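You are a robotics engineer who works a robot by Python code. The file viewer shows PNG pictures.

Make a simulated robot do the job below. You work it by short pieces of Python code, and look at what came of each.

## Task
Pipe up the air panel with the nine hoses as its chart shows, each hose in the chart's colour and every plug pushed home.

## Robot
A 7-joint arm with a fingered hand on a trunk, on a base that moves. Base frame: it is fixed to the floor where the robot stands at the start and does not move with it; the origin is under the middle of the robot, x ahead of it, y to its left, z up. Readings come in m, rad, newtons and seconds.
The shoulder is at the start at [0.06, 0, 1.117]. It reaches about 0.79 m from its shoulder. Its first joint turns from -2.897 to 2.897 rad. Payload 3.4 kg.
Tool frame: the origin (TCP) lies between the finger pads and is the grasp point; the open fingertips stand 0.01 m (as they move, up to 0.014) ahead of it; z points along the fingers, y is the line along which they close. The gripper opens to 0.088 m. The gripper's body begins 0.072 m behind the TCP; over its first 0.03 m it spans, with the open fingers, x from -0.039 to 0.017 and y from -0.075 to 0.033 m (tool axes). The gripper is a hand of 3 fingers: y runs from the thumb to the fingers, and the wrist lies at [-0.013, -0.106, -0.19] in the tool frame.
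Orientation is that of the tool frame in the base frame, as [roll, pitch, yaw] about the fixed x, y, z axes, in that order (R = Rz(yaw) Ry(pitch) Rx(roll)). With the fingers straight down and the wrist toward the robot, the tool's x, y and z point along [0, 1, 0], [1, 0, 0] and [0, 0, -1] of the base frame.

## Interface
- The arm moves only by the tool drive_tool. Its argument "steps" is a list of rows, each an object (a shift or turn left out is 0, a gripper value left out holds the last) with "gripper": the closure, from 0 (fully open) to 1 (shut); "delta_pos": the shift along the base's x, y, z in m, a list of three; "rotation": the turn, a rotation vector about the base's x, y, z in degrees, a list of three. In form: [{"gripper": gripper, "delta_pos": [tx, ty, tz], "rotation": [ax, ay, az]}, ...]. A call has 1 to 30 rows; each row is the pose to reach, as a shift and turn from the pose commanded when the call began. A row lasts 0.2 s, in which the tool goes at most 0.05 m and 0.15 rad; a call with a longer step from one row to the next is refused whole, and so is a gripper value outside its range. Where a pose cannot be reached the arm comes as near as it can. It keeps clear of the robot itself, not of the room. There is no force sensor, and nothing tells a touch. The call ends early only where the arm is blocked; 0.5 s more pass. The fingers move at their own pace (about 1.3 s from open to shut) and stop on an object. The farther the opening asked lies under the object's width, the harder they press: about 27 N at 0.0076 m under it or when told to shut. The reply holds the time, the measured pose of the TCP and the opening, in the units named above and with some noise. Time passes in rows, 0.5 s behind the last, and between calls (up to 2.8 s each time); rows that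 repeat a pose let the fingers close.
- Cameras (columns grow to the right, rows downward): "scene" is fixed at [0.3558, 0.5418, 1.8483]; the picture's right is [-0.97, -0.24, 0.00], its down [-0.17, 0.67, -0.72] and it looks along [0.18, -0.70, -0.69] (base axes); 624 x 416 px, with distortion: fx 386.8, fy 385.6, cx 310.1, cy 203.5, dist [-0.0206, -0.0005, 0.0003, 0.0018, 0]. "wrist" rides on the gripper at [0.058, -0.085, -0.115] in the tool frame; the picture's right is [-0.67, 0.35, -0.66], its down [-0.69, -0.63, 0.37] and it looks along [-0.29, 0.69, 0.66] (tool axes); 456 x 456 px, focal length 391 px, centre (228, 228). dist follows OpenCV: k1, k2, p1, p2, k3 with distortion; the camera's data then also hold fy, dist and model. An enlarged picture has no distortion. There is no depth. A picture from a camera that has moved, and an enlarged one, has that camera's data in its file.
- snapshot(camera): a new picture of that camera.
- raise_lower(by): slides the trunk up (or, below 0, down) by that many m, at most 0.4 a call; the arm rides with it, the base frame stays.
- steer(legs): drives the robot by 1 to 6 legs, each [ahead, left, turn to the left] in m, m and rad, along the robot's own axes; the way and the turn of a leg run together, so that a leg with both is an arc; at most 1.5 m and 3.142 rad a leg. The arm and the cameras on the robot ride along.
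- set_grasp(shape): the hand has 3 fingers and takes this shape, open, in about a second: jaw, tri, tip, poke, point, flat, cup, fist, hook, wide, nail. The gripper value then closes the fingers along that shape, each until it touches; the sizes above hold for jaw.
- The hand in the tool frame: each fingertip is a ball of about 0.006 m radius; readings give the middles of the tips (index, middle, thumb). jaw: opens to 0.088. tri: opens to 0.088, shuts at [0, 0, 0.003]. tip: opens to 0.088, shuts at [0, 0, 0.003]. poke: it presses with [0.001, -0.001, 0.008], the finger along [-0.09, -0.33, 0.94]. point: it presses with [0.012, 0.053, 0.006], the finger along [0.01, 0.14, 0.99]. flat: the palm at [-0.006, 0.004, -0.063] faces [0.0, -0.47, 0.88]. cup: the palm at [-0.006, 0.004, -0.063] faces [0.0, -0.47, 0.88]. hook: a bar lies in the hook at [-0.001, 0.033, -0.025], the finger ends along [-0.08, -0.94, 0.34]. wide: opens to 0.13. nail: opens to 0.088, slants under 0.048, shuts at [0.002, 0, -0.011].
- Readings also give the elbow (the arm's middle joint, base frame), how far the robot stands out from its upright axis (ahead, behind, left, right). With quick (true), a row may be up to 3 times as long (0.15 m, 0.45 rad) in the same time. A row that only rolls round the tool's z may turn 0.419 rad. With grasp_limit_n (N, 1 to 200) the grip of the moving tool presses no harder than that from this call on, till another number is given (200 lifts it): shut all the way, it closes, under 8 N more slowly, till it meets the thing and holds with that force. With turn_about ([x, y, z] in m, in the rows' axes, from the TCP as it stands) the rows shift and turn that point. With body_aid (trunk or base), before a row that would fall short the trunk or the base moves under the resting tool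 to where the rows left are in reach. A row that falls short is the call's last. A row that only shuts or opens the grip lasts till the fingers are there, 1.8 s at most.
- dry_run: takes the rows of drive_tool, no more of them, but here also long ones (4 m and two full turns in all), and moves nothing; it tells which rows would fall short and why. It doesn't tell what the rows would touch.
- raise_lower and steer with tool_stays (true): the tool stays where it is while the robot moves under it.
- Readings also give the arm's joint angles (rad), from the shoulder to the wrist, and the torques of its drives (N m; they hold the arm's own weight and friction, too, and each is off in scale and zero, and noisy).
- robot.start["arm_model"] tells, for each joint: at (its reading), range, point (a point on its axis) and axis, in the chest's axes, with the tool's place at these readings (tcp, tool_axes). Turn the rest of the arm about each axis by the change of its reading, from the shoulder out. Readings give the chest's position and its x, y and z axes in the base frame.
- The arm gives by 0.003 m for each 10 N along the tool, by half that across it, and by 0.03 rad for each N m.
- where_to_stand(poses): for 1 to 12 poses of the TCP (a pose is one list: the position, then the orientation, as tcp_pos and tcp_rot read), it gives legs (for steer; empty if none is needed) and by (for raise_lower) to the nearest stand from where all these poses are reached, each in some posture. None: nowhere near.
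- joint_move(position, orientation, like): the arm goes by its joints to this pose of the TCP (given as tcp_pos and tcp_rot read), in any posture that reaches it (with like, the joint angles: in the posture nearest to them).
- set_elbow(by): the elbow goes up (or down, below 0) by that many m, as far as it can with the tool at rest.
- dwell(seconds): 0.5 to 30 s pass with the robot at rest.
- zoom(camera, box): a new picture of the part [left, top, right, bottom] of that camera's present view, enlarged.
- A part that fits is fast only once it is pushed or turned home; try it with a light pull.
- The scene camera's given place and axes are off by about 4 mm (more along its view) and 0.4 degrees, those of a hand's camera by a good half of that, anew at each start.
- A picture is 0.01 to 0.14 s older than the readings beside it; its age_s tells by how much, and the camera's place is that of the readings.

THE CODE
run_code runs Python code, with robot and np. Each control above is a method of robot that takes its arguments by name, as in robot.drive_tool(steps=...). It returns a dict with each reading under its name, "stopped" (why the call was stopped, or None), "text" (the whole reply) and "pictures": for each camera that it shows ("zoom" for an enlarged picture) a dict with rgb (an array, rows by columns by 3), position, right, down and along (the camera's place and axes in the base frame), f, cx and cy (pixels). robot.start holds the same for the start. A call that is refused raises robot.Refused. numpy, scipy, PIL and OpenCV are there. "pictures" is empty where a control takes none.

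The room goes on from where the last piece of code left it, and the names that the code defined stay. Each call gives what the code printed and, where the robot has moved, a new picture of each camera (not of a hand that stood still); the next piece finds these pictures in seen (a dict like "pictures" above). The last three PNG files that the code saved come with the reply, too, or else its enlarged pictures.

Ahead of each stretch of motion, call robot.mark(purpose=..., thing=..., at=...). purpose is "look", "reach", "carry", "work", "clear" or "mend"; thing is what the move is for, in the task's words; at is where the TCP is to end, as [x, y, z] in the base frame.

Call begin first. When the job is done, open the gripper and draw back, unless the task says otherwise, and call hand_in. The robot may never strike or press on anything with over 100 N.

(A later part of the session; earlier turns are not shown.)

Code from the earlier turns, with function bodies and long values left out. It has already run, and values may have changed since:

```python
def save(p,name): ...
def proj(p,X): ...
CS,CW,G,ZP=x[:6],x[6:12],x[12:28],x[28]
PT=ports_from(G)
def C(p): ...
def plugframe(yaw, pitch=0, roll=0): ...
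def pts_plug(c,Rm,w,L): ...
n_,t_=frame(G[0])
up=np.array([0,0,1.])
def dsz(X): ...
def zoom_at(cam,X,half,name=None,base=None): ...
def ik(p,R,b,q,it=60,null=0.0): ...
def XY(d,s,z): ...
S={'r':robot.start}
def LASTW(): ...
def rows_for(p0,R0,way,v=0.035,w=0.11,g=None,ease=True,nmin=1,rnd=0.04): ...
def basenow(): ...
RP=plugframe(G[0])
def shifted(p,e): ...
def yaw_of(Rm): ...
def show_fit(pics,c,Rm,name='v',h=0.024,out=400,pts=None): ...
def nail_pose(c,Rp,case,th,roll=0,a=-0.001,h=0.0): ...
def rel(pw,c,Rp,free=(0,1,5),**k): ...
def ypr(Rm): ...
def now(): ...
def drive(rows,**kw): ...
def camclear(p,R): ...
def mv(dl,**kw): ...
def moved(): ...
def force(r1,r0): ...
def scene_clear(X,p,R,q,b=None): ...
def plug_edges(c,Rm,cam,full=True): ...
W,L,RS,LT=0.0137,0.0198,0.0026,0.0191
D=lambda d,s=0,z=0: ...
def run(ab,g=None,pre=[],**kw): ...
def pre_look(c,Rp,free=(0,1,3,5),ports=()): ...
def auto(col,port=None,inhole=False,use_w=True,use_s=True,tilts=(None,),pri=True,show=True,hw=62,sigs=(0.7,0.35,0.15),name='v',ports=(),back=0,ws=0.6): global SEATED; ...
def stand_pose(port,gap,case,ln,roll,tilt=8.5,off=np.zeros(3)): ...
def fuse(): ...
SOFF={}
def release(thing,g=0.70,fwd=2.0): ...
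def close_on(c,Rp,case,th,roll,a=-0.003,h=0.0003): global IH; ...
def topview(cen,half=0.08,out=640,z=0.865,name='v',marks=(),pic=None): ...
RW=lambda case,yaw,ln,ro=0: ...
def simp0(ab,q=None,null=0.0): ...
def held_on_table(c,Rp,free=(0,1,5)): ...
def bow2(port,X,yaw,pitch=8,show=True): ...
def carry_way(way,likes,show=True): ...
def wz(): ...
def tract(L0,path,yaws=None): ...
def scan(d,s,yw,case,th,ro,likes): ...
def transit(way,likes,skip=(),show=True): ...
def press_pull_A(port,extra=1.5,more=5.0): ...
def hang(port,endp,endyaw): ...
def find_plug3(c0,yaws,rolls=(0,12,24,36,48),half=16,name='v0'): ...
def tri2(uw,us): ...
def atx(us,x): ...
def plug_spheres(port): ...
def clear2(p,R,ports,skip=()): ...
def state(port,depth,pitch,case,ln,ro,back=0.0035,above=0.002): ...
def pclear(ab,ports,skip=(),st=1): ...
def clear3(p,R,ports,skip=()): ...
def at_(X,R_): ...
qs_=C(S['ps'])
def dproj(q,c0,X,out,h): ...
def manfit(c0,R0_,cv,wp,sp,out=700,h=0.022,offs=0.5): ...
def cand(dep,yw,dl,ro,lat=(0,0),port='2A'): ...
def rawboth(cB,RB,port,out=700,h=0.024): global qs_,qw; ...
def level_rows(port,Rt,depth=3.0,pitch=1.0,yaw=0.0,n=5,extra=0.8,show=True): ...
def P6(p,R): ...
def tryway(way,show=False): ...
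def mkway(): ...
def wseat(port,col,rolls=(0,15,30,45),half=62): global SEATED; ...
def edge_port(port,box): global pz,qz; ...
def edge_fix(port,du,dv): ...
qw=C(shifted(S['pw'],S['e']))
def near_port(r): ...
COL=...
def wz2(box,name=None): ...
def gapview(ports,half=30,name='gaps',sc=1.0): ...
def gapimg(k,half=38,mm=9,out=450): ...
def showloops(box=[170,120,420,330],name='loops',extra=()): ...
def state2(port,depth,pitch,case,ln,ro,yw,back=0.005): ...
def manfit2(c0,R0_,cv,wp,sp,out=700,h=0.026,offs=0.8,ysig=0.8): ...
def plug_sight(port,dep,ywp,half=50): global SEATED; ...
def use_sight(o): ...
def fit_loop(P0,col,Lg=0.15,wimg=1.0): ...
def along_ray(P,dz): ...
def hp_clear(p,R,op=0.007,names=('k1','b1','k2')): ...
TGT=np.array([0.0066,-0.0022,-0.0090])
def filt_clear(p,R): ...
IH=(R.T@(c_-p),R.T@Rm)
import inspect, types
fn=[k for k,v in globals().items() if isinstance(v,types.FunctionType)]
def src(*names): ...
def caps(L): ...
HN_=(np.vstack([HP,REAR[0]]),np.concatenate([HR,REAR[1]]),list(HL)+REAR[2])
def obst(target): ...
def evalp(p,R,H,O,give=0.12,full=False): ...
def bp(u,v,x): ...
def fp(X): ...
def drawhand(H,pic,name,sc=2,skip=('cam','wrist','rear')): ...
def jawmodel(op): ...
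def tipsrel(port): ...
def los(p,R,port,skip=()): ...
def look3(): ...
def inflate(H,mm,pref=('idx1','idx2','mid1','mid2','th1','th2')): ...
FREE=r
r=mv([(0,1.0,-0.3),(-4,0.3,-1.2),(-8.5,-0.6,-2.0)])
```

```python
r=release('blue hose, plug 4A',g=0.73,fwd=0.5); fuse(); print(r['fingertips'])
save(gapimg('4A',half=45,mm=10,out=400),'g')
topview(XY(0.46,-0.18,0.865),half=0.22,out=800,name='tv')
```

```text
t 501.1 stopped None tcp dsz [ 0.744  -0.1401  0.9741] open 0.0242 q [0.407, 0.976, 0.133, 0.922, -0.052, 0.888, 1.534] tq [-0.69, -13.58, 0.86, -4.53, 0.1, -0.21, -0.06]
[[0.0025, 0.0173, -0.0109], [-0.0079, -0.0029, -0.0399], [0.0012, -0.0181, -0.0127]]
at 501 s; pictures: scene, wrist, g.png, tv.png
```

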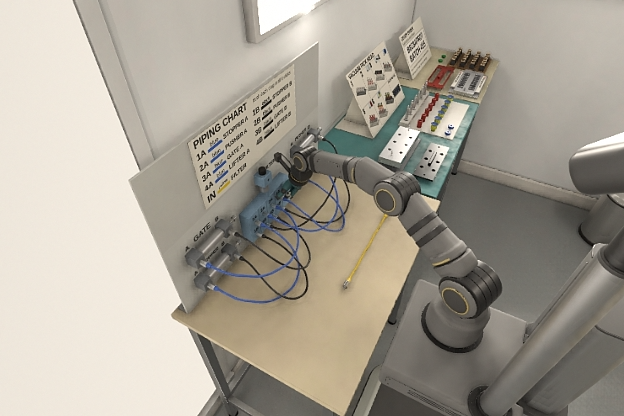

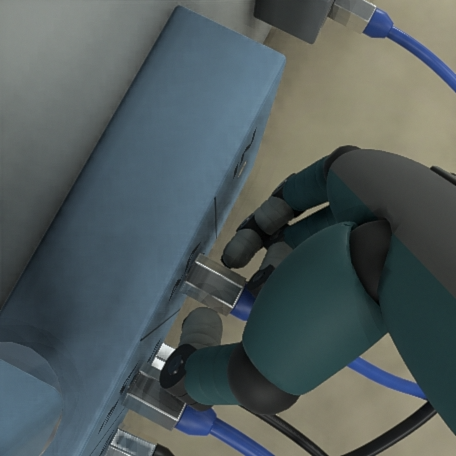

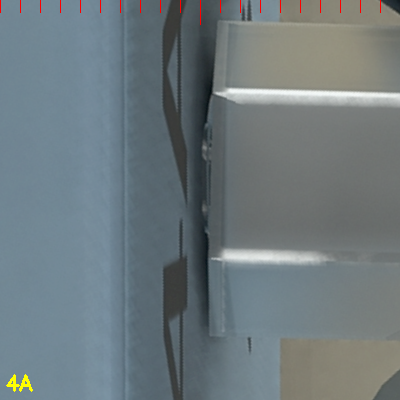

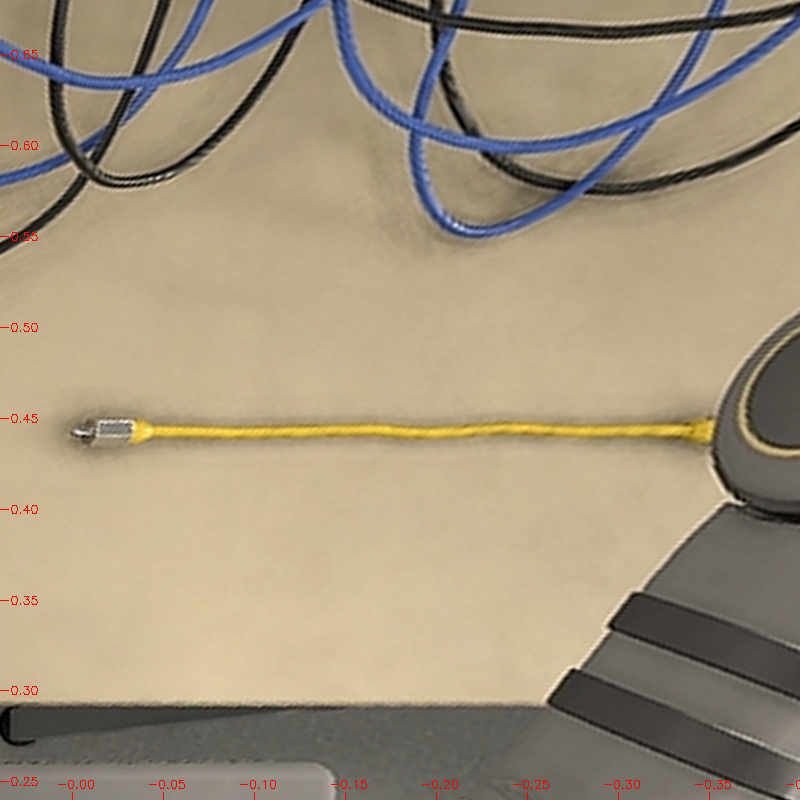

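```python
OA=obst('FIL')
cR=XY(0.443,-0.350,ZP); RpR=plugframe(G[0]-np.pi/2)
p,R=now(); dirn=XY(0,-np.sin(np.radians(37)),np.cos(np.radians(37)))
for th in (14,18,22,26):
    pg,Rg=nail_pose(cR,RpR,'A',th,2,a=-0.003,h=0.010)
    way=[(p+dirn*0.025-n_*0.003,R),(XY(0.705,-0.185,1.04),RW('A',-3,26,32)),(XY(0.60,-0.25,1.06),RW('A',-35,22,18)),(XY(0.49,-0.32,1.01),RW('A',-70,th,6)),(pg+up*0.05,Rg),(pg,Rg)]
    ab=tryway(way); print(th,evalp(pg-up*0.01,Rg,HN_,OA,full=True),min(evalp(a,B,HN_,OA,give=0) for a,B in ab[3:-2]))
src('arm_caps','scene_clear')
```

```text
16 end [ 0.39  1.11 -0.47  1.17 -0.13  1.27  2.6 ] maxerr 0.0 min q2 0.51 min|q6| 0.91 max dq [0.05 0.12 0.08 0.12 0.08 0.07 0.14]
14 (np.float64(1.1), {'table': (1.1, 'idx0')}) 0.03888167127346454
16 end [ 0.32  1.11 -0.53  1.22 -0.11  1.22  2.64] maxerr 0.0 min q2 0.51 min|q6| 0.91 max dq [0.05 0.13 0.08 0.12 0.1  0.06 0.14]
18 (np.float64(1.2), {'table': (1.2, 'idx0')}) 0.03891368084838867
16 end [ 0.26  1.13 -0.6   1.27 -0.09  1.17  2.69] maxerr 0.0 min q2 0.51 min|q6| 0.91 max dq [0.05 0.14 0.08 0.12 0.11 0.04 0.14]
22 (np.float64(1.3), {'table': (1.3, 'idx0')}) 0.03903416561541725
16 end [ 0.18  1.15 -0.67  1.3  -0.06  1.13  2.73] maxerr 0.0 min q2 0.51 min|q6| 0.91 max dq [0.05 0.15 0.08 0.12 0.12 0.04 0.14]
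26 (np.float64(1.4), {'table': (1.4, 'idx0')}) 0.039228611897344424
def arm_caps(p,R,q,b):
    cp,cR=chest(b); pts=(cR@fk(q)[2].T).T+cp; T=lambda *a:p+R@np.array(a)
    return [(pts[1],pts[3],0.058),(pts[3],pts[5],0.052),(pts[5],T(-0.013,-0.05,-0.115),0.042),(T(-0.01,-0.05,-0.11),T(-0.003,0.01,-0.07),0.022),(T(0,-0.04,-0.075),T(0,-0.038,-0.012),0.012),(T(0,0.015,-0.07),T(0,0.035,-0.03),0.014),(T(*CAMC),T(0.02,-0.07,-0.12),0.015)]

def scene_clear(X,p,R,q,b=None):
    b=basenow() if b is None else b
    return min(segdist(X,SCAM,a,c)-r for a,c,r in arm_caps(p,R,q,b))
at 501 s; pictures: none, as the robot has not moved
```

```python
IH_=(TGT.copy(),np.eye(3)); OI=obst('IN'); b=basenow(); q0=np.array(S['r']['joint angles'])
def endpose(port,ln,ro,dep=0.0092,extra=0.004):
    p_,R_=state(port,dep,0,'A',ln,ro,back=0.0035,above=0.0); return p_+n_*extra,R_
for port in ('IN','FIL'):
  for ro in (0,15,28,38):
    for ln in (14,18,22,26):
        p_,R_=endpose(port,ln,ro); q,e,P_=ik(p_,R_,b,q0,null=0.0); W=p_+R_@np.array([-0.013,-0.106,-0.19]); dist=np.linalg.norm(dsz(W)-[0.14,0.0256,1.117])
        ev=evalp(p_,R_,HN_,OI,full=True)
        print(port,ro,ln,'reach',round(dist,3),'q4',round(q[3],2),'e',round(e,4),'cam',np.round(camclear(p_,R_),3),{k:v[:2] for k,v in ev[1].items()})
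```

```text
IN 0 14 reach 0.558 q4 0.74 e 0.0001 cam [ 0.79  -0.1    1.105] {'block': (4.0, 'idx0'), 'filter': (-16.0, 'cam0'), 'panel': (0.2, 'cam0'), '4A': (1.4, 'th0')}
IN 0 18 reach 0.546 q4 0.89 e 0.0001 cam [ 0.781 -0.1    1.107] {'block': (4.0, 'idx0'), 'filter': (-16.0, 'cam0'), 'panel': (8.8, 'cam0'), '4A': (1.4, 'th0')}
IN 0 22 reach 0.535 q4 1.0 e 0.0001 cam [ 0.773 -0.1    1.108] {'block': (3.9, 'idx0'), 'filter': (-16.0, 'cam0'), '4A': (1.2, 'th1')}
IN 0 26 reach 0.524 q4 1.1 e 0.0 cam [ 0.764 -0.1    1.109] {'block': (3.9, 'idx0'), 'filter': (-9.8, 'cam0'), 'b3': (11.9, 'th1'), '4A': (1.0, 'th1')}
IN 15 14 reach 0.571 q4 0.5 e 0.0 cam [ 0.79  -0.135  1.124] {'block': (4.0, 'idx0'), 'filter': (-4.1, 'cam0'), 'panel': (0.2, 'cam0'), '4A': (5.3, 'th0')}
IN 15 18 reach 0.559 q4 0.72 e 0.0 cam [ 0.781 -0.135  1.126] {'block': (4.0, 'idx0'), 'filter': (-3.7, 'cam0'), 'panel': (8.8, 'cam0'), '4A': (5.1, 'th0')}
IN 15 22 reach 0.548 q4 0.87 e 0.0 cam [ 0.773 -0.136  1.127] {'block': (3.9, 'idx0'), 'filter': (-3.4, 'cam0'), '4A': (4.9, 'th0')}
IN 15 26 reach 0.536 q4 0.99 e 0.0 cam [ 0.764 -0.136  1.128] {'block': (3.9, 'idx0'), 'filter': (-1.8, 'cam0'), '4A': (4.7, 'th0')}
IN 28 14 reach 0.586 q4 0.24 e 0.0069 cam [ 0.79  -0.168  1.133] {'block': (4.0, 'idx0'), 'panel': (0.2, 'cam0'), '4A': (10.6, 'th0')}
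IN 28 18 reach 0.574 q4 0.42 e 0.0002 cam [ 0.781 -0.169  1.135] {'block': (4.0, 'idx0'), 'panel': (8.8, 'cam0'), '4A': (10.4, 'th0')}
IN 28 22 reach 0.562 q4 0.68 e 0.0 cam [ 0.773 -0.169  1.136] {'block': (3.9, 'idx0'), '4A': (10.2, 'th0')}
IN 28 26 reach 0.55 q4 0.84 e 0.0 cam [ 0.764 -0.17   1.136] {'block': (3.9, 'idx0'), '4A': (9.9, 'th0')}
IN 38 14 reach 0.599 q4 0.26 e 0.0156 cam [ 0.79  -0.194  1.135] {'block': (4.0, 'idx0'), 'panel': (0.2, 'cam0')}
IN 38 18 reach 0.587 q4 0.24 e 0.0074 cam [ 0.781 -0.195  1.136] {'block': (4.0, 'idx0'), 'panel': (8.8, 'cam0')}
IN 38 22 reach 0.575 q4 0.38 e 0.0001 cam [ 0.773 -0.196  1.137] {'block': (3.9, 'idx0')}
IN 38 26 reach 0.563 q4 0.67 e 0.0 cam [ 0.764 -0.196  1.137] {'block': (3.9, 'idx0')}
FIL 0 14 reach 0.564 q4 0.65 e 0.0001 cam [ 0.79  -0.012  1.209] {'filter': (3.8, 'idx0'), 'panel': (-0.0, 'cam0')}
FIL 0 18 reach 0.551 q4 0.83 e 0.0 cam [ 0.781 -0.012  1.211] {'filter': (3.7, 'idx0'), 'panel': (8.5, 'cam0')}
FIL 0 22 reach 0.539 q4 0.96 e 0.0 cam [ 0.773 -0.012  1.212] {'filter': (3.7, 'idx0')}
FIL 0 26 reach 0.527 q4 1.07 e 0.0 cam [ 0.764 -0.012  1.212] {'filter': (3.7, 'idx0')}
FIL 15 14 reach 0.574 q4 0.43 e 0.0001 cam [ 0.79  -0.047  1.228] {'filter': (3.8, 'idx0'), 'panel': (-0.0, 'cam0')}
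FIL 15 18 reach 0.561 q4 0.7 e 0.0 cam [ 0.781 -0.047  1.23 ] {'filter': (3.7, 'idx0'), 'panel': (8.5, 'cam0')}
FIL 15 22 reach 0.549 q4 0.86 e 0.0001 cam [ 0.773 -0.048  1.231] {'filter': (3.7, 'idx0')}
FIL 15 26 reach 0.536 q4 0.99 e 0.0001 cam [ 0.764 -0.048  1.231] {'filter': (3.7, 'idx0')}
FIL 28 14 reach 0.583 q4 0.24 e 0.0048 cam [ 0.79  -0.08   1.237] {'filter': (3.8, 'idx0'), 'panel': (-0.0, 'cam0')}
FIL 28 18 reach 0.57 q4 0.52 e 0.0001 cam [ 0.781 -0.081  1.238] {'filter': (3.7, 'idx0'), 'panel': (8.5, 'cam0')}
FIL 28 22 reach 0.558 q4 0.74 e 0.0001 cam [ 0.773 -0.081  1.239] {'filter': (3.7, 'idx0')}
FIL 28 26 reach 0.546 q4 0.9 e 0.0001 cam [ 0.764 -0.082  1.24 ] {'filter': (3.7, 'idx0')}
FIL 38 14 reach 0.591 q4 0.24 e 0.0099 cam [ 0.79  -0.106  1.238] {'filter': (3.8, 'idx0'), 'panel': (-0.0, 'cam0')}
FIL 38 18 reach 0.578 q4 0.24 e 0.0015 cam [ 0.781 -0.107  1.24 ] {'filter': (3.7, 'idx0'), 'panel': (8.5, 'cam0')}
FIL 38 22 reach 0.565 q4 0.62 e 0.0 cam [ 0.773 -0.108  1.241] {'filter': (3.7, 'idx0')}
FIL 38 26 reach 0.553 q4 0.81 e 0.0001 cam [ 0.764 -0.109  1.241] {'filter': (3.7, 'idx0')}
at 501 s; pictures: none, as the robot has not moved
```

```python
pg,Rg=nail_pose(cR,RpR,'A',18,2,a=-0.003,h=0.010); p,R=now()
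way=[(p+dirn*0.025-n_*0.003,R),(XY(0.705,-0.185,1.04),RW('A',-3,26,32)),(XY(0.60,-0.25,1.06),RW('A',-35,22,18)),(XY(0.49,-0.32,1.01),RW('A',-70,18,6)),(pg+up*0.05,Rg),(pg,Rg)]
ab=tryway(way); q=np.array(S['r']['joint angles']); b=basenow()
for i,(a,B) in enumerate(ab):
    q,e,_=ik(a,B,b,q,null=0.0); print(i,np.round(dsz(a),3),round(scene_clear(cR,a,B,q),3),round(evalp(a,B,HN_,OA,give=0),3))
```

```text
16 end [ 0.32  1.11 -0.53  1.22 -0.11  1.22  2.64] maxerr 0.0 min q2 0.51 min|q6| 0.91 max dq [0.05 0.13 0.08 0.12 0.1  0.06 0.14]
0 [ 0.742 -0.151  0.988] -0.005 0.007
1 [ 0.725 -0.169  1.015] 0.013 0.026
2 [ 0.7   -0.188  1.041] 0.03 0.051
3 [ 0.675 -0.203  1.046] 0.037 0.042
4 [ 0.65  -0.219  1.05 ] 0.041 0.039
5 [ 0.625 -0.234  1.055] 0.044 0.046
6 [ 0.6   -0.25   1.059] 0.045 0.057
7 [ 0.576 -0.265  1.049] 0.043 0.061
8 [ 0.552 -0.281  1.038] 0.039 0.06
9 [ 0.528 -0.296  1.027] 0.034 0.063
10 [ 0.503 -0.311  1.016] 0.029 0.076
11 [ 0.482 -0.325  0.994] 0.02 0.09
12 [ 0.463 -0.336  0.958] 0.007 0.099
13 [ 0.445 -0.347  0.922] -0.007 0.065
14 [ 0.443 -0.349  0.886] -0.02 0.029
15 [ 0.443 -0.349  0.868] -0.027 0.011
at 501 s; pictures: none, as the robot has not moved
```

```python
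p,R=now(); way=[(p+dirn*0.025-n_*0.003,R),(XY(0.705,-0.185,1.04),RW('A',-3,26,32)),(XY(0.60,-0.25,1.06),RW('A',-38,22,17)),(XY(0.485,-0.323,0.998),RW('A',-76,18,5))]
ab=tryway(way); print(min(evalp(a,B,HN_,OA,give=0) for a,B in ab[1:]),evalp(*ab[0],HN_,obst('4A'),full=True))
robot.mark(purpose='reach',thing='yellow hose, right plug',at=[float(a) for a in pg])
r=run(ab,g=0.71)
cR,RpR=find_plug3(cR,(-90,),half=16)
```

```text
13 end [ 0.27  0.75 -0.43  1.33 -0.33  1.31  2.51] maxerr 0.0 min q2 0.53 min|q6| 0.92 max dq [0.05 0.12 0.08 0.12 0.07 0.06 0.14]
0.02660240536364219 (np.float64(8.5), {'block': (8.5, 'idx0'), 'filter': (14.3, 'th0')})
t 504.5 stopped None tcp dsz [ 0.4843 -0.3219  0.996 ] open 0.0264 q [0.321, 0.742, -0.36, 1.33, -0.374, 1.314, 2.541] tq [-0.14, -11.46, -1.59, -4.84, -0.43, 0.16, -0.05]
  err mm [ 0.1  1.5 -1.6] [-0.7  1.1 -2. ] deg [ 0.1  0.  -0.1]
Traceback (most recent call last):
  File "code27", line 31, in <genexpr>
    c,Rm=un_(x); v=-sum(escore(q,J,plug_edges(c,Rm,q['position']),None if masks is None else masks[i]) for i,(q,J) in enumerate(zip(pics,Js)))
                                   ~~~~~~~~~~^^^^^^^^^^^^^^^^^^^^
  File "code59", line 3, in plug_edges
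    F,B=pts_plug(c,Rm,W,L); a=Rm[:,0]; E=[]; vis=[]
        ~~~~~~~~^^^^^^^^^^
  File "code10", line 9, in pts_plug
    h=hexv(w); return (h+[L/2,0,0])@Rm.T+c,(h-[L/2,0,0])@Rm.T+c
  File "code10", line 7, in hexv
    r=w/np.sqrt(3); return np.array([[0,r*np.cos(k*np.pi/3),r*np.sin(k*np.pi/3)] for k in range(6)])  # k=0 left,1 top-left,2 top-right,3 right
                           ~~~~~~~~^^^^^^^^^^^^^^^^^^^^^^^^^^^^^^^^^^^^^^^^^^^^^^^^^^^^^^^^^^^^^^^^^
ValueError: setting an array element with a sequence. The requested array has an inhomogeneous shape after 2 dimensions. The detected shape was (6, 3) + inhomogeneous part.
at 504 s; pictures: scene, wrist, 1713_zoom.png
```

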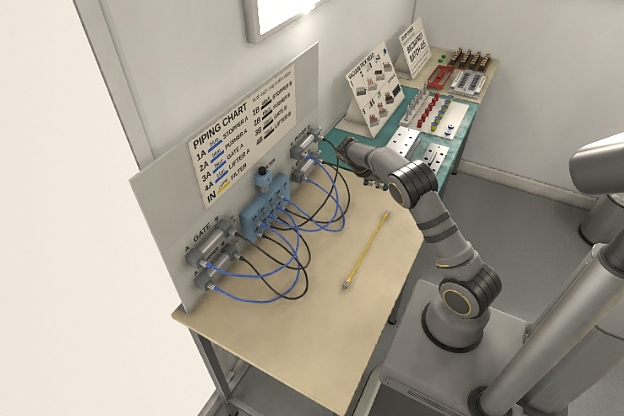

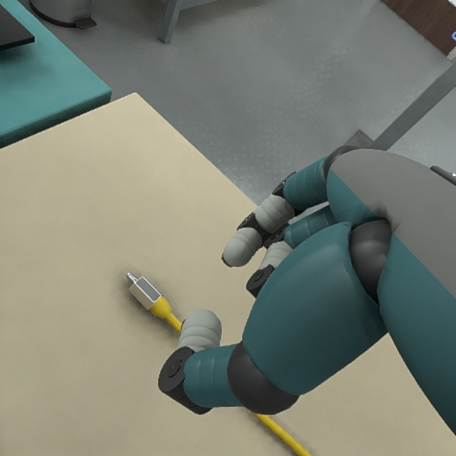

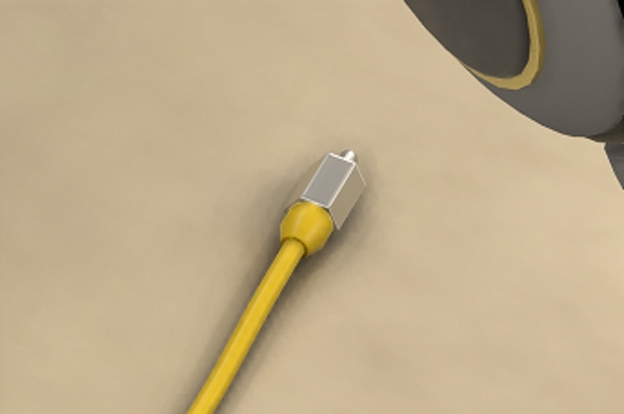

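```python
import dis
def gl(co):
    s={i.argval for i in dis.get_instructions(co) if i.opname=='LOAD_GLOBAL'}
    for c in co.co_consts:
        if hasattr(c,'co_code'): s|=gl(c)
    return s
mine={'W','w','b','q','q0','a','e','ev','dist','P','P_','R2','R3','R4','R5','R6','Rs','Rm','cp','cw','Mc','bp','fp','tr','res_','best','o','o1','o2','o3','rv','dirn','pe','pa','k','x','f','g','h','th','ro','ln','yw','back','case','cs','port','r2','r_','l','fn','ims','ps','B','i','op','u','v','nm','pT','RT','caps','los','obst','src','inflate','IH_','p3','p4','p6','ax3','R0_','tips','pz_'}
for k in fn:
    f_=globals()[k]
    if isinstance(f_,types.FunctionType) and f_.__code__.co_filename.startswith('code'):
        s=gl(f_.__code__)&mine
        if s: print(k,s)
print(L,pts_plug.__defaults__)
```

```text
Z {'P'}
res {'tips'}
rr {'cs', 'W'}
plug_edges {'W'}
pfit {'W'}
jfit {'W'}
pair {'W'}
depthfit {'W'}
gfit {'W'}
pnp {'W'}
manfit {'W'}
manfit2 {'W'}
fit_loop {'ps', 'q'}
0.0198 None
at 504 s; pictures: none, as the robot has not moved
```

```python
W=0.0137
cR,RpR=find_plug3(cR,(-90,),half=16)
fuse(); pw=shifted(zoom_at('wrist',cR,40),S['e']); c2,R2=rel(pw,cR,RpR,free=(0,1,3,5)); show_fit([C(pw)],c2,R2,h=0.03,out=400); print(dsz(c2),ypr(R2))
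```

```text
[(np.float64(0.38), [-91.0, -0.0, 2.0]), (np.float64(0.38), [-91.0, -0.0, 2.0]), (np.float64(0.38), [-91.0, -0.0, 2.0]), (np.float64(0.38), [-91.0, -0.0, 2.0]), (np.float64(0.38), [-91.0, -0.0, 2.0]), (np.float64(0.38), [-91.0, -0.0, 2.0])]
[ 0.4411 -0.3551  0.8687] [-90.8  -0.    1.9]
plug [ 0.4427 -0.3545  0.8687] [-1.832 -0.001  0.105] 0.54 tips mm [[-29.1, 36.9, 133.4], [-39.7, 73.2, 134.2]]
[ 0.4427 -0.3545  0.8687] [-90.3   0.    6. ]
at 504 s; pictures: v0.png, v.png
```

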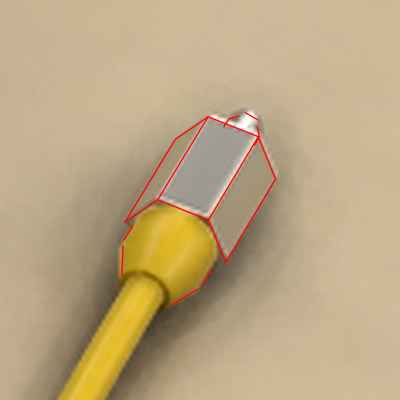

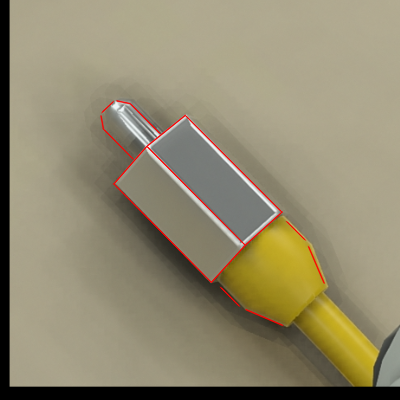

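```python
cR=XY(0.4420,-0.3548,ZP); RpR=plugframe(G[0]+np.radians(-90.5),0,np.radians(3))
pg,Rg=nail_pose(cR,plugframe(yaw_of(RpR)),'A',18,2,a=-0.003,h=0.010); p,R=now()
ab=tryway([(pg+up*0.035,Rg),(pg,Rg)])
r=run(ab,g=0.71); fuse()
c2,R2=pre_look(cR,RpR); print(dsz(c2),ypr(R2))
```

```text
5 end [ 0.36  1.11 -0.49  1.2  -0.15  1.24  2.66] maxerr 0.0 min q2 0.77 min|q6| 1.24 max dq [0.02 0.12 0.05 0.05 0.07 0.02 0.04]
t 505.9 stopped None tcp dsz [ 0.4435 -0.3553  0.8665] open 0.0264 q [0.45, 1.103, -0.349, 1.171, -0.278, 1.262, 2.737] tq [-0.37, -13.17, -2.03, -3.61, -0.37, 0.23, 0.0]
  err mm [ 2.8 -1.2 -1.2] [ 2.  -1.7 -1.6] deg [-0.  -0.1 -0.3]
plug [ 0.4421 -0.3565  0.8686] [-1.837  0.     0.001] 0.4 tips mm [[-2.6, -17.2, 8.0], [-3.9, 20.6, 10.8]]
[ 0.4421 -0.3565  0.8686] [-90.6  -0.    0.1]
at 506 s; pictures: scene, wrist, v.png
```

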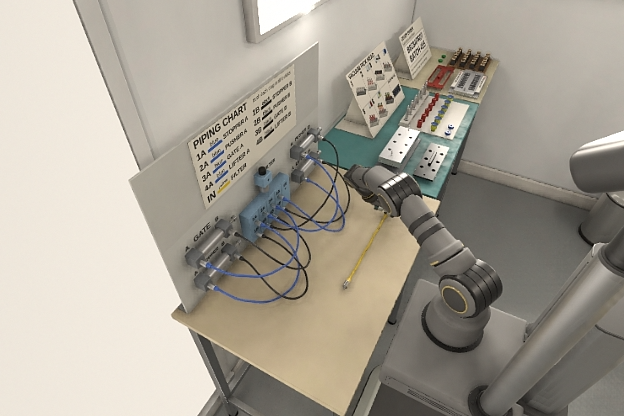

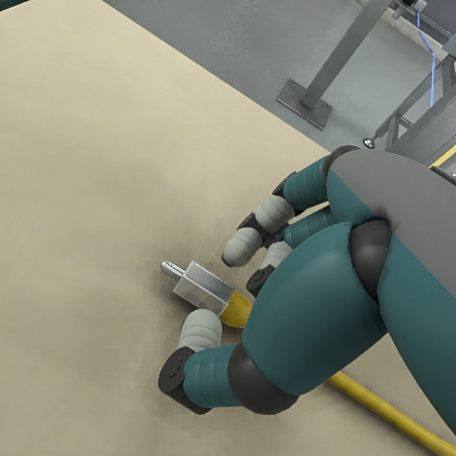

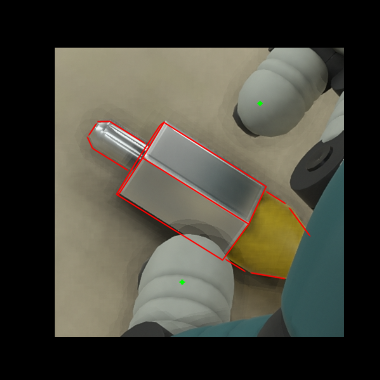

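```python
r=close_on(c2,R2,'A',18,2,a=-0.004,h=-0.0002)
cc,RR=held_on_table(c2,R2)
```

```text
t 508.2 stopped None tcp dsz [ 0.4402 -0.3528  0.8604] open 0.0091 q [0.449, 1.108, -0.351, 1.19, -0.278, 1.237, 2.744] tq [-0.18, -13.18, -1.89, -3.66, -0.34, 0.13, -0.02]
[[0.0039, 0.008, -0.0102], [-0.0069, -0.0025, -0.0442], [0.0022, -0.0136, -0.0109]] err [-0.4  1.6  3.6] [-1.5  1.6  2.5]
plug [ 0.4423 -0.3558  0.8686] ypr [-89.1  -0.    0.1] | in hand [ 5.2 -1.9 -6.3] tilt 18.0 skew -1.6
0.38 [[-2.7, -9.9, 3.0], [-4.0, 11.7, 3.9]] [0.8715 0.8725]
at 508 s; pictures: scene, wrist, v.png
```

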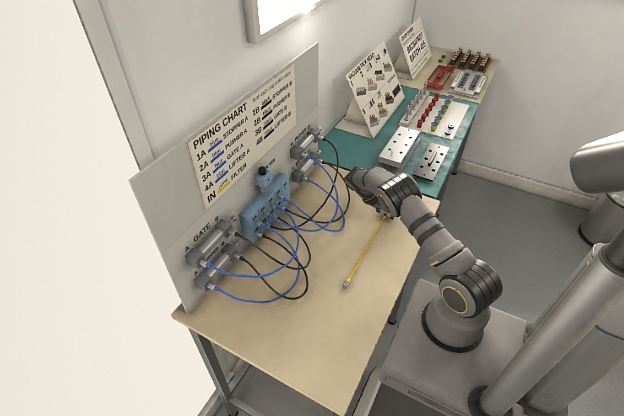

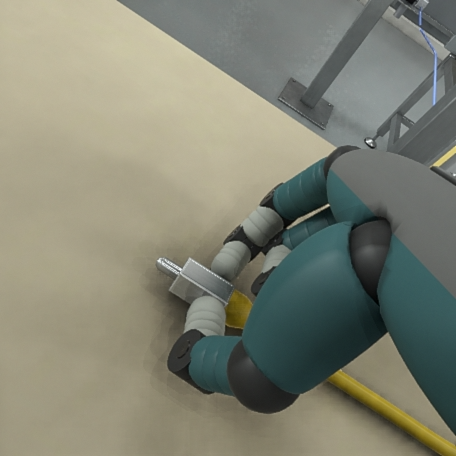

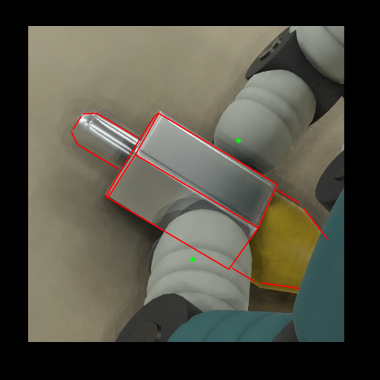

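```python
p,R=now(); dv=R@(IH[0]-TGT); print(np.round(dsz(dv)*1000,1))
dv=D(0.5,0.4,-3.2); robot.mark(purpose='mend',thing='yellow hose, right plug',at=[float(a) for a in p+np.array(dv)])
r=drive([{'gripper':0.76},{'delta_pos':dv,'gripper':0.76},{'delta_pos':dv,'gripper':0.76},{'delta_pos':dv,'gripper':1.0}],grasp_limit_n=5); moved(); fuse(); print(r['fingertips'])
cc,RR=held_on_table(cc,RR)
```

```text
[-0.2  0.5 -3.1]
t 511.1 stopped None tcp dsz [ 0.4404 -0.3537  0.8568] open 0.0119 q [0.449, 1.115, -0.351, 1.187, -0.276, 1.234, 2.745] tq [-0.13, -13.05, -2.04, -3.71, -0.33, 0.34, -0.04]
moved fk [ 0.1  0.2 -2.8] tcp [ 0.3 -1.  -3.6]
[[0.0029, 0.0104, -0.0106], [-0.0069, -0.0025, -0.0442], [0.0018, -0.0134, -0.0123]]
plug [ 0.443  -0.3556  0.8686] ypr [-88.9  -0.    0.1] | in hand [ 6.  -2.6 -9.8] tilt 18.0 skew -1.8
0.36 [[-3.6, -12.8, -0.7], [-4.4, 10.9, 1.5]] [0.8679 0.87  ]
at 511 s; pictures: scene, wrist, v.png
```

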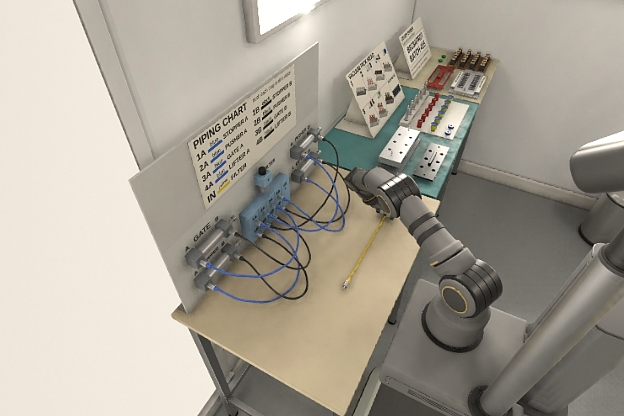

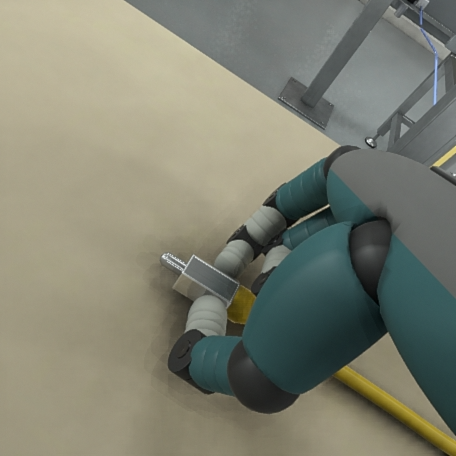

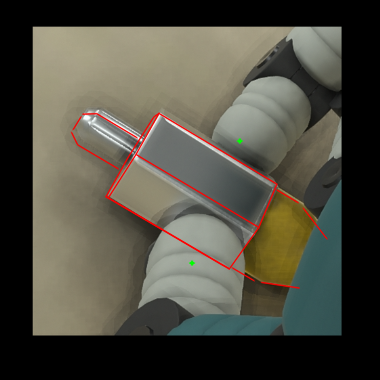

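```python
pS,RS=stand_pose('IN',0.009,'A',23,32,tilt=8); print(np.round(dsz(pS),4))
p,R=now(); p1=p+up*0.005
way=[(p+up*0.05+D(6,8,0),R),at_((0.49,-0.31,0.985),RW('A',-72,18,5)),at_((0.585,-0.245,1.035),RW('A',-38,21,17)),at_((0.675,-0.203,1.022),RW('A',-8,23,29)),(pS-n_*0.016+up*0.006,RS),(pS,RS)]
rows,ab=rows_for(p1,R,way,v=0.036,w=0.125); print(len(ab))
for a,B in ab: print(np.round(dsz(a),3),evalp(a,B,HN_,OI,give=0,full=True))
simp0(ab)
print(tract((0.443,-0.016),[(*dsz(a+B@IH[0]),0.335) for a,B in ab]))
```

```text
[ 0.7246 -0.1838  0.9682]
17
[ 0.443 -0.35   0.876] (np.float64(19.2), {})
[ 0.447 -0.345  0.905] (np.float64(48.2), {})
[ 0.461 -0.332  0.931] (np.float64(73.6), {})
[ 0.476 -0.318  0.955] (np.float64(78.5), {})
[ 0.493 -0.305  0.976] (np.float64(66.7), {})
[ 0.512 -0.292  0.986] (np.float64(49.1), {})
[ 0.531 -0.279  0.996] (np.float64(37.6), {})
[ 0.55  -0.266  1.006] (np.float64(36.9), {})
[ 0.569 -0.253  1.016] (np.float64(39.6), {})
[ 0.588 -0.241  1.023] (np.float64(35.5), {})
[ 0.608 -0.231  1.02 ] (np.float64(24.8), {})
[ 0.628 -0.222  1.017] (np.float64(19.1), {})
[ 0.648 -0.212  1.014] (np.float64(21.0), {})
[ 0.668 -0.202  1.012] (np.float64(30.0), {})
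[ 0.691 -0.192  0.993] (np.float64(34.4), {})
[ 0.712 -0.184  0.973] (np.float64(17.8), {})
[ 0.725 -0.184  0.968] (np.float64(10.6), {'4A': (10.6, 'th0', 0.0)})
sim end [ 0.64  1.03  0.52  0.93 -0.52  0.94  1.61] err 0.0 elbow [ 0.343 -0.104  1.228] min|J6| 0.88 margin [2.14 1.   2.04 0.89 2.19 0.7  0.26]
[ 0.463 -0.045]
at 511 s; pictures: none, as the robot has not moved
```

```python
robot.mark(purpose='carry',thing='yellow hose, plug for IN',at=[float(a) for a in pS])
r=run(ab,g=1.0,pre=[{'delta_pos':[0,0,0.002],'gripper':1.0},{'delta_pos':[0,0,0.005],'gripper':1.0}],grasp_limit_n=27); FREE=r; print(r['fingertips']); fuse()
u=proj(C(LASTW()),PT['IN']); edge_port('IN',[int(u[0]-50),int(u[1]-35),int(u[0]+70),int(u[1]+85)])
```

```text
t 515.5 stopped None tcp dsz [ 0.7255 -0.1858  0.9688] open 0.0078 q [0.471, 0.979, 0.143, 0.922, -0.141, 0.902, 1.457] tq [-0.4, -13.95, 0.33, -5.07, -0.09, -0.36, -0.01]
  err mm [-0.7 -0.   1.8] [ 0.8 -1.9  0.6] deg [-0.5 -0.1  0.4]
[[0.0035, 0.0089, -0.0115], [-0.0074, -0.0015, -0.0491], [0.0035, -0.0102, -0.0114]]
at 515 s; pictures: scene, wrist, z.png
```

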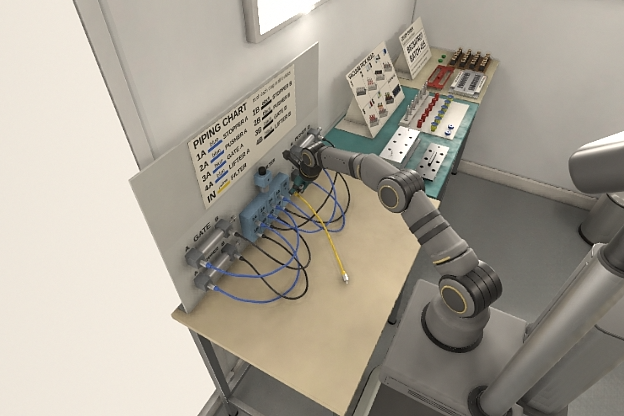

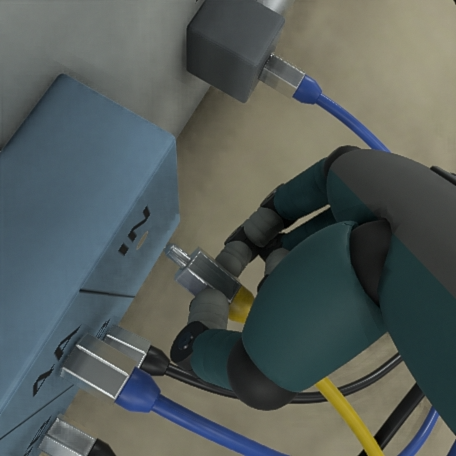

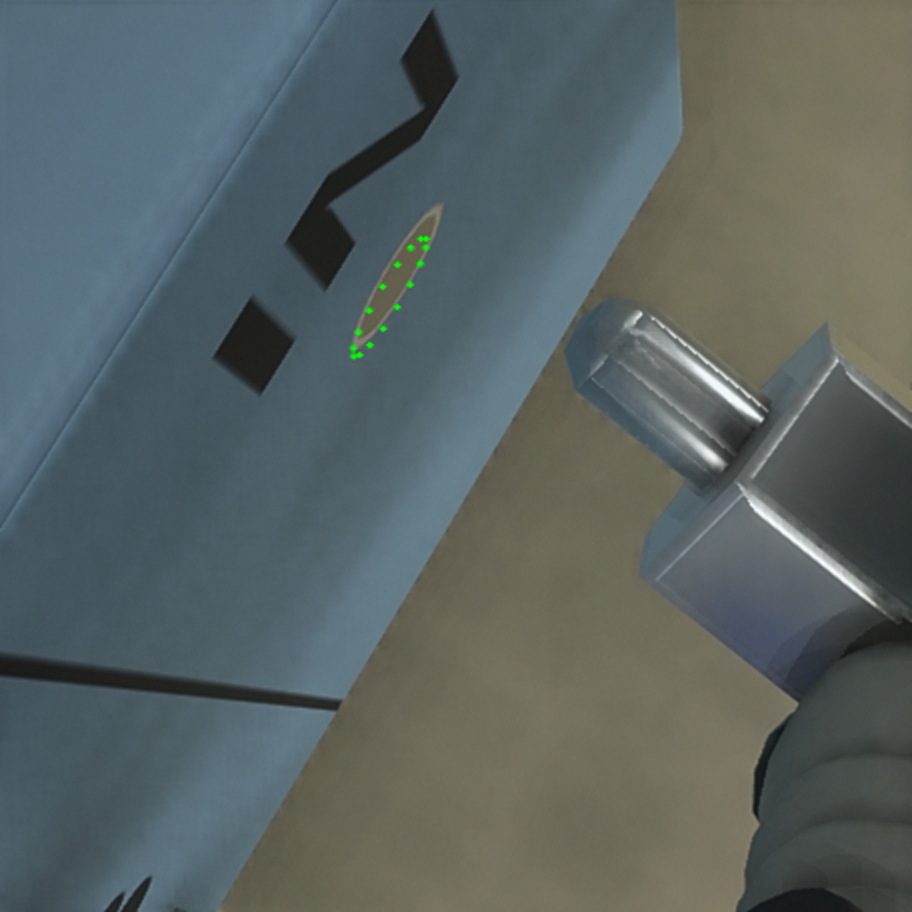

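```python
edge_fix('IN',7,-20); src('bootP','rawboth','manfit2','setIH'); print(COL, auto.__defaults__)
print(SOFF.get('IN'))
```

```text
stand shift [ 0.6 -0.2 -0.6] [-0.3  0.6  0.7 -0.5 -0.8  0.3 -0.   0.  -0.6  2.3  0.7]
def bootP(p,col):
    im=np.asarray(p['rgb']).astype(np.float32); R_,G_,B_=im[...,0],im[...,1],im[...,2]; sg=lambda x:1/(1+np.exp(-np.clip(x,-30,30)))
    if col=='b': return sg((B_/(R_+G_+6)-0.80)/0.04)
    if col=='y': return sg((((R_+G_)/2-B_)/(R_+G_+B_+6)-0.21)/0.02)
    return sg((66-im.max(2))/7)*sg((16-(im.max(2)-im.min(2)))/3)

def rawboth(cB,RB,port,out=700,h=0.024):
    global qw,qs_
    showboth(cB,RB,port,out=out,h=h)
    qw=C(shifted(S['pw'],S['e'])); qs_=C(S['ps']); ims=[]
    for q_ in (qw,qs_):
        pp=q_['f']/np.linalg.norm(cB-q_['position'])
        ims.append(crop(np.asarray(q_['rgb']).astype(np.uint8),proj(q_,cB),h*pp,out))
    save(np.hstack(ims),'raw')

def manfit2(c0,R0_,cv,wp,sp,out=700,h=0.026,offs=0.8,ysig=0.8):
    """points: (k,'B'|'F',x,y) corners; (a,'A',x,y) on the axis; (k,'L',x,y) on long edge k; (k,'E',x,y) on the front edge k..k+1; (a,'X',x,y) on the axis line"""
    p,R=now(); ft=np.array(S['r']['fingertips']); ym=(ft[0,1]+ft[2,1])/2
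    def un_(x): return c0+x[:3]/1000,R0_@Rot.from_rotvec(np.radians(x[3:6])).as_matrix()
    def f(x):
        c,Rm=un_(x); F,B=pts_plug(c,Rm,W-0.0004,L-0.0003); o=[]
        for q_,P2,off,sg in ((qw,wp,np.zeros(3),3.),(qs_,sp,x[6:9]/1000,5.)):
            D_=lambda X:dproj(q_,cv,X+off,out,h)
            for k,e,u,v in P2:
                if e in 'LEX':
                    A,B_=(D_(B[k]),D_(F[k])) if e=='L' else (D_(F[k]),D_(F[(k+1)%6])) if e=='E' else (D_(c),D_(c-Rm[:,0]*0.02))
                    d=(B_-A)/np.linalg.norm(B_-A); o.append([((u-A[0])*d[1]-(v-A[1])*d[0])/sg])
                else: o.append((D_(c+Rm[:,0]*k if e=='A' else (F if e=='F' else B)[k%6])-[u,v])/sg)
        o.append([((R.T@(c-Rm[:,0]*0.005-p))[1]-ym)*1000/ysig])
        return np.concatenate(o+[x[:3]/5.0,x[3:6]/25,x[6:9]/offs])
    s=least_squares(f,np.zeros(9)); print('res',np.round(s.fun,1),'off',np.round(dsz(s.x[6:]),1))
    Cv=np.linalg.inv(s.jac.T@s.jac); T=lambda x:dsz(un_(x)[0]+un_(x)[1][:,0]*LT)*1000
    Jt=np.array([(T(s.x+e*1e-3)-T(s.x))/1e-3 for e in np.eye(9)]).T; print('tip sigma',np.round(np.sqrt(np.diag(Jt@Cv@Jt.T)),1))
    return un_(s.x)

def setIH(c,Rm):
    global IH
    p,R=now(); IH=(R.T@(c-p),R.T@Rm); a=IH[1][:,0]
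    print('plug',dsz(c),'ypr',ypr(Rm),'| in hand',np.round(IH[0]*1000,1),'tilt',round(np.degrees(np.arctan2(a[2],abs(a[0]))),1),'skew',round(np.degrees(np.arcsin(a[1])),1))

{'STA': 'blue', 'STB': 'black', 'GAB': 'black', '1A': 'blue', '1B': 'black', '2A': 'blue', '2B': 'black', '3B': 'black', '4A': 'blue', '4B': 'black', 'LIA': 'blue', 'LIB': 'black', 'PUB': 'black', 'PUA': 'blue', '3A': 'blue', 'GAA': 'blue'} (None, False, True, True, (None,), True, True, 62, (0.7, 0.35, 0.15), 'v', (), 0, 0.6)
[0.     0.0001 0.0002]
at 515 s; pictures: none, as the robot has not moved
```

```python
COL.update({k:('b' if v=='blue' else 'k') for k,v in COL.items()}); COL['IN']=COL['FIL']='y'
o=auto('y','IN',tilts=(0,6,12,18))
```

```text
Traceback (most recent call last):
  File "code401", line 2, in <module>
    o=auto('y','IN',tilts=(0,6,12,18))
  File "code11", line 32, in escore
    A=proj(q,np.array([e[0] for e in E])); B=proj(q,np.array([e[1] for e in E])); w=np.array([e[2] for e in E])
             ~~~~~~~~^^^^^^^^^^^^^^^^^^^
ValueError: setting an array element with a sequence. The requested array has an inhomogeneous shape after 2 dimensions. The detected shape was (22, 3) + inhomogeneous part.
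at 515 s; pictures: 1735_zoom.png, 1736_zoom.png
```

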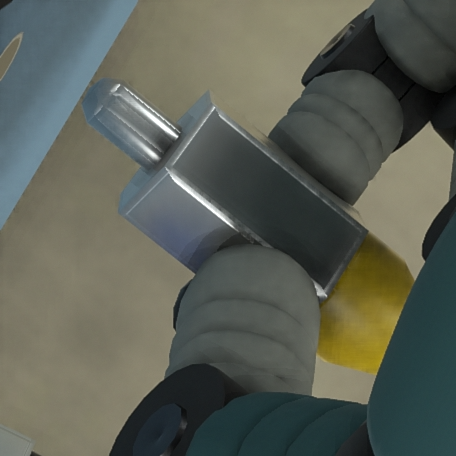

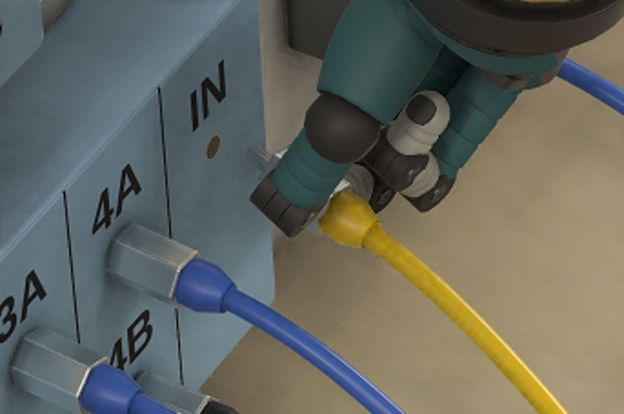

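```python
print(gl(plug_edges.__code__)); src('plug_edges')
for k in gl(plug_edges.__code__):
    if k in globals() and not callable(globals()[k]) and not isinstance(globals()[k],types.ModuleType): print(k,globals()[k])
```

```text
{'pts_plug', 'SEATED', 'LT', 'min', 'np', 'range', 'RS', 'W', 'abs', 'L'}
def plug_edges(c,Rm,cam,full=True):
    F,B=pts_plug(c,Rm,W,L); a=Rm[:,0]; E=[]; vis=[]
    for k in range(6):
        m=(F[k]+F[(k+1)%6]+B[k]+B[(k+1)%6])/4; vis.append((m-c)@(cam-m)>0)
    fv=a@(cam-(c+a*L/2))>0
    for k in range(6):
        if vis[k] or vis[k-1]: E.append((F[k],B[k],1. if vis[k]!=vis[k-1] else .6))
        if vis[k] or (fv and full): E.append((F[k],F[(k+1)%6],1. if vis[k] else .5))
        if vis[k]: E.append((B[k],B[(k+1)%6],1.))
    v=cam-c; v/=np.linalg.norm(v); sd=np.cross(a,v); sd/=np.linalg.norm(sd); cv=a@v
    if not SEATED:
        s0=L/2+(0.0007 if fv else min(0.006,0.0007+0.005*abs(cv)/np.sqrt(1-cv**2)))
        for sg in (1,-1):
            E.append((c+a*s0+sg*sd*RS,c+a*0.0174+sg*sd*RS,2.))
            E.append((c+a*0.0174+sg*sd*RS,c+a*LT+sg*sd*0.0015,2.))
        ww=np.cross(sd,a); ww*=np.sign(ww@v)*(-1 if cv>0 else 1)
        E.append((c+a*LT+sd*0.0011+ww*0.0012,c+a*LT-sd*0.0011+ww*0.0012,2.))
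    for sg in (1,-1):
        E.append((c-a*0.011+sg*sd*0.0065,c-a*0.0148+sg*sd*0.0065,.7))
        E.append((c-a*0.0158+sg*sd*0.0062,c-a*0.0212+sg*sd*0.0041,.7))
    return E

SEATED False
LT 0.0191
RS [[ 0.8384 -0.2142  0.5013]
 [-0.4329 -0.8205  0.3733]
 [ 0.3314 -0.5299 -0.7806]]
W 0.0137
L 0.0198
at 515 s; pictures: none, as the robot has not moved
```

```python
import linecache,re
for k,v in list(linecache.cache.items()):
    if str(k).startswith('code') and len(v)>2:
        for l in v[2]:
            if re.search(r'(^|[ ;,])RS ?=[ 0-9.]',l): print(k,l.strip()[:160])
RSt=RS; RS=0.0027
o=auto('y','IN',tilts=(0,6,12,18))
```

```text
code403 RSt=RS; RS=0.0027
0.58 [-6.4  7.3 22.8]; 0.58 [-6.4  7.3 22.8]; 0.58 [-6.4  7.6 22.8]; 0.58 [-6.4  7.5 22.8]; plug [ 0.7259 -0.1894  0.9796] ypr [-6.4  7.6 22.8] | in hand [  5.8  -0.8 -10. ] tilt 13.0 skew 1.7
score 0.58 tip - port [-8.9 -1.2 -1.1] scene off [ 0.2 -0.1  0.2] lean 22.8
at 515 s; pictures: v.png
```

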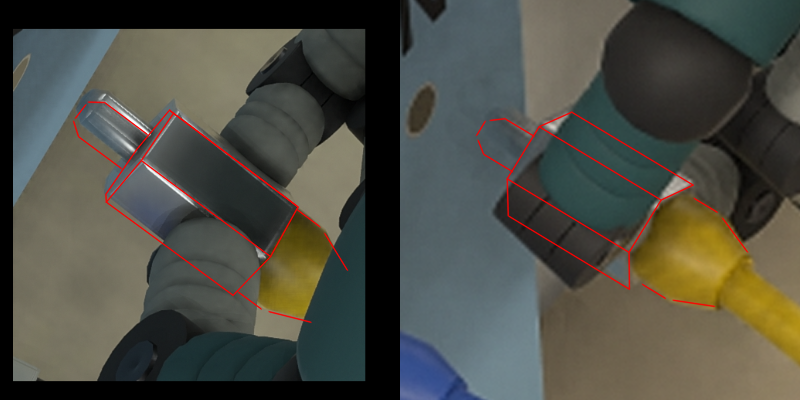

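```python
p,R=now(); cB=p+R@IH[0]; RB=R@IH[1]; RB=RP@plugframe(*np.radians([-9,16,23])); rawboth(cB,RB,'IN',out=700,h=0.026)
F_,B_=pts_plug(cB,RB,W,L)
for k in range(6): print(k,'F',np.round(dproj(qw,cB,F_[k],700,0.026)),'B',np.round(dproj(qw,cB,B_[k],700,0.026)),'| sF',np.round(dproj(qs_,cB,F_[k],700,0.026)),'sB',np.round(dproj(qs_,cB,B_[k],700,0.026)))
```

```text
0 F [193. 351.] B [399. 519.] | sF [194. 297.] sB [395. 458.]
1 F [266. 286.] B [475. 460.] | sF [260. 213.] sB [461. 374.]
2 F [321. 201.] B [521. 373.] | sF [316. 187.] sB [516. 346.]
3 F [302. 186.] B [492. 349.] | sF [306. 243.] sB [505. 402.]
4 F [234. 247.] B [423. 406.] | sF [240. 327.] sB [439. 486.]
5 F [181. 327.] B [377. 488.] | sF [184. 354.] sB [384. 514.]
at 515 s; pictures: v.png, raw.png
```

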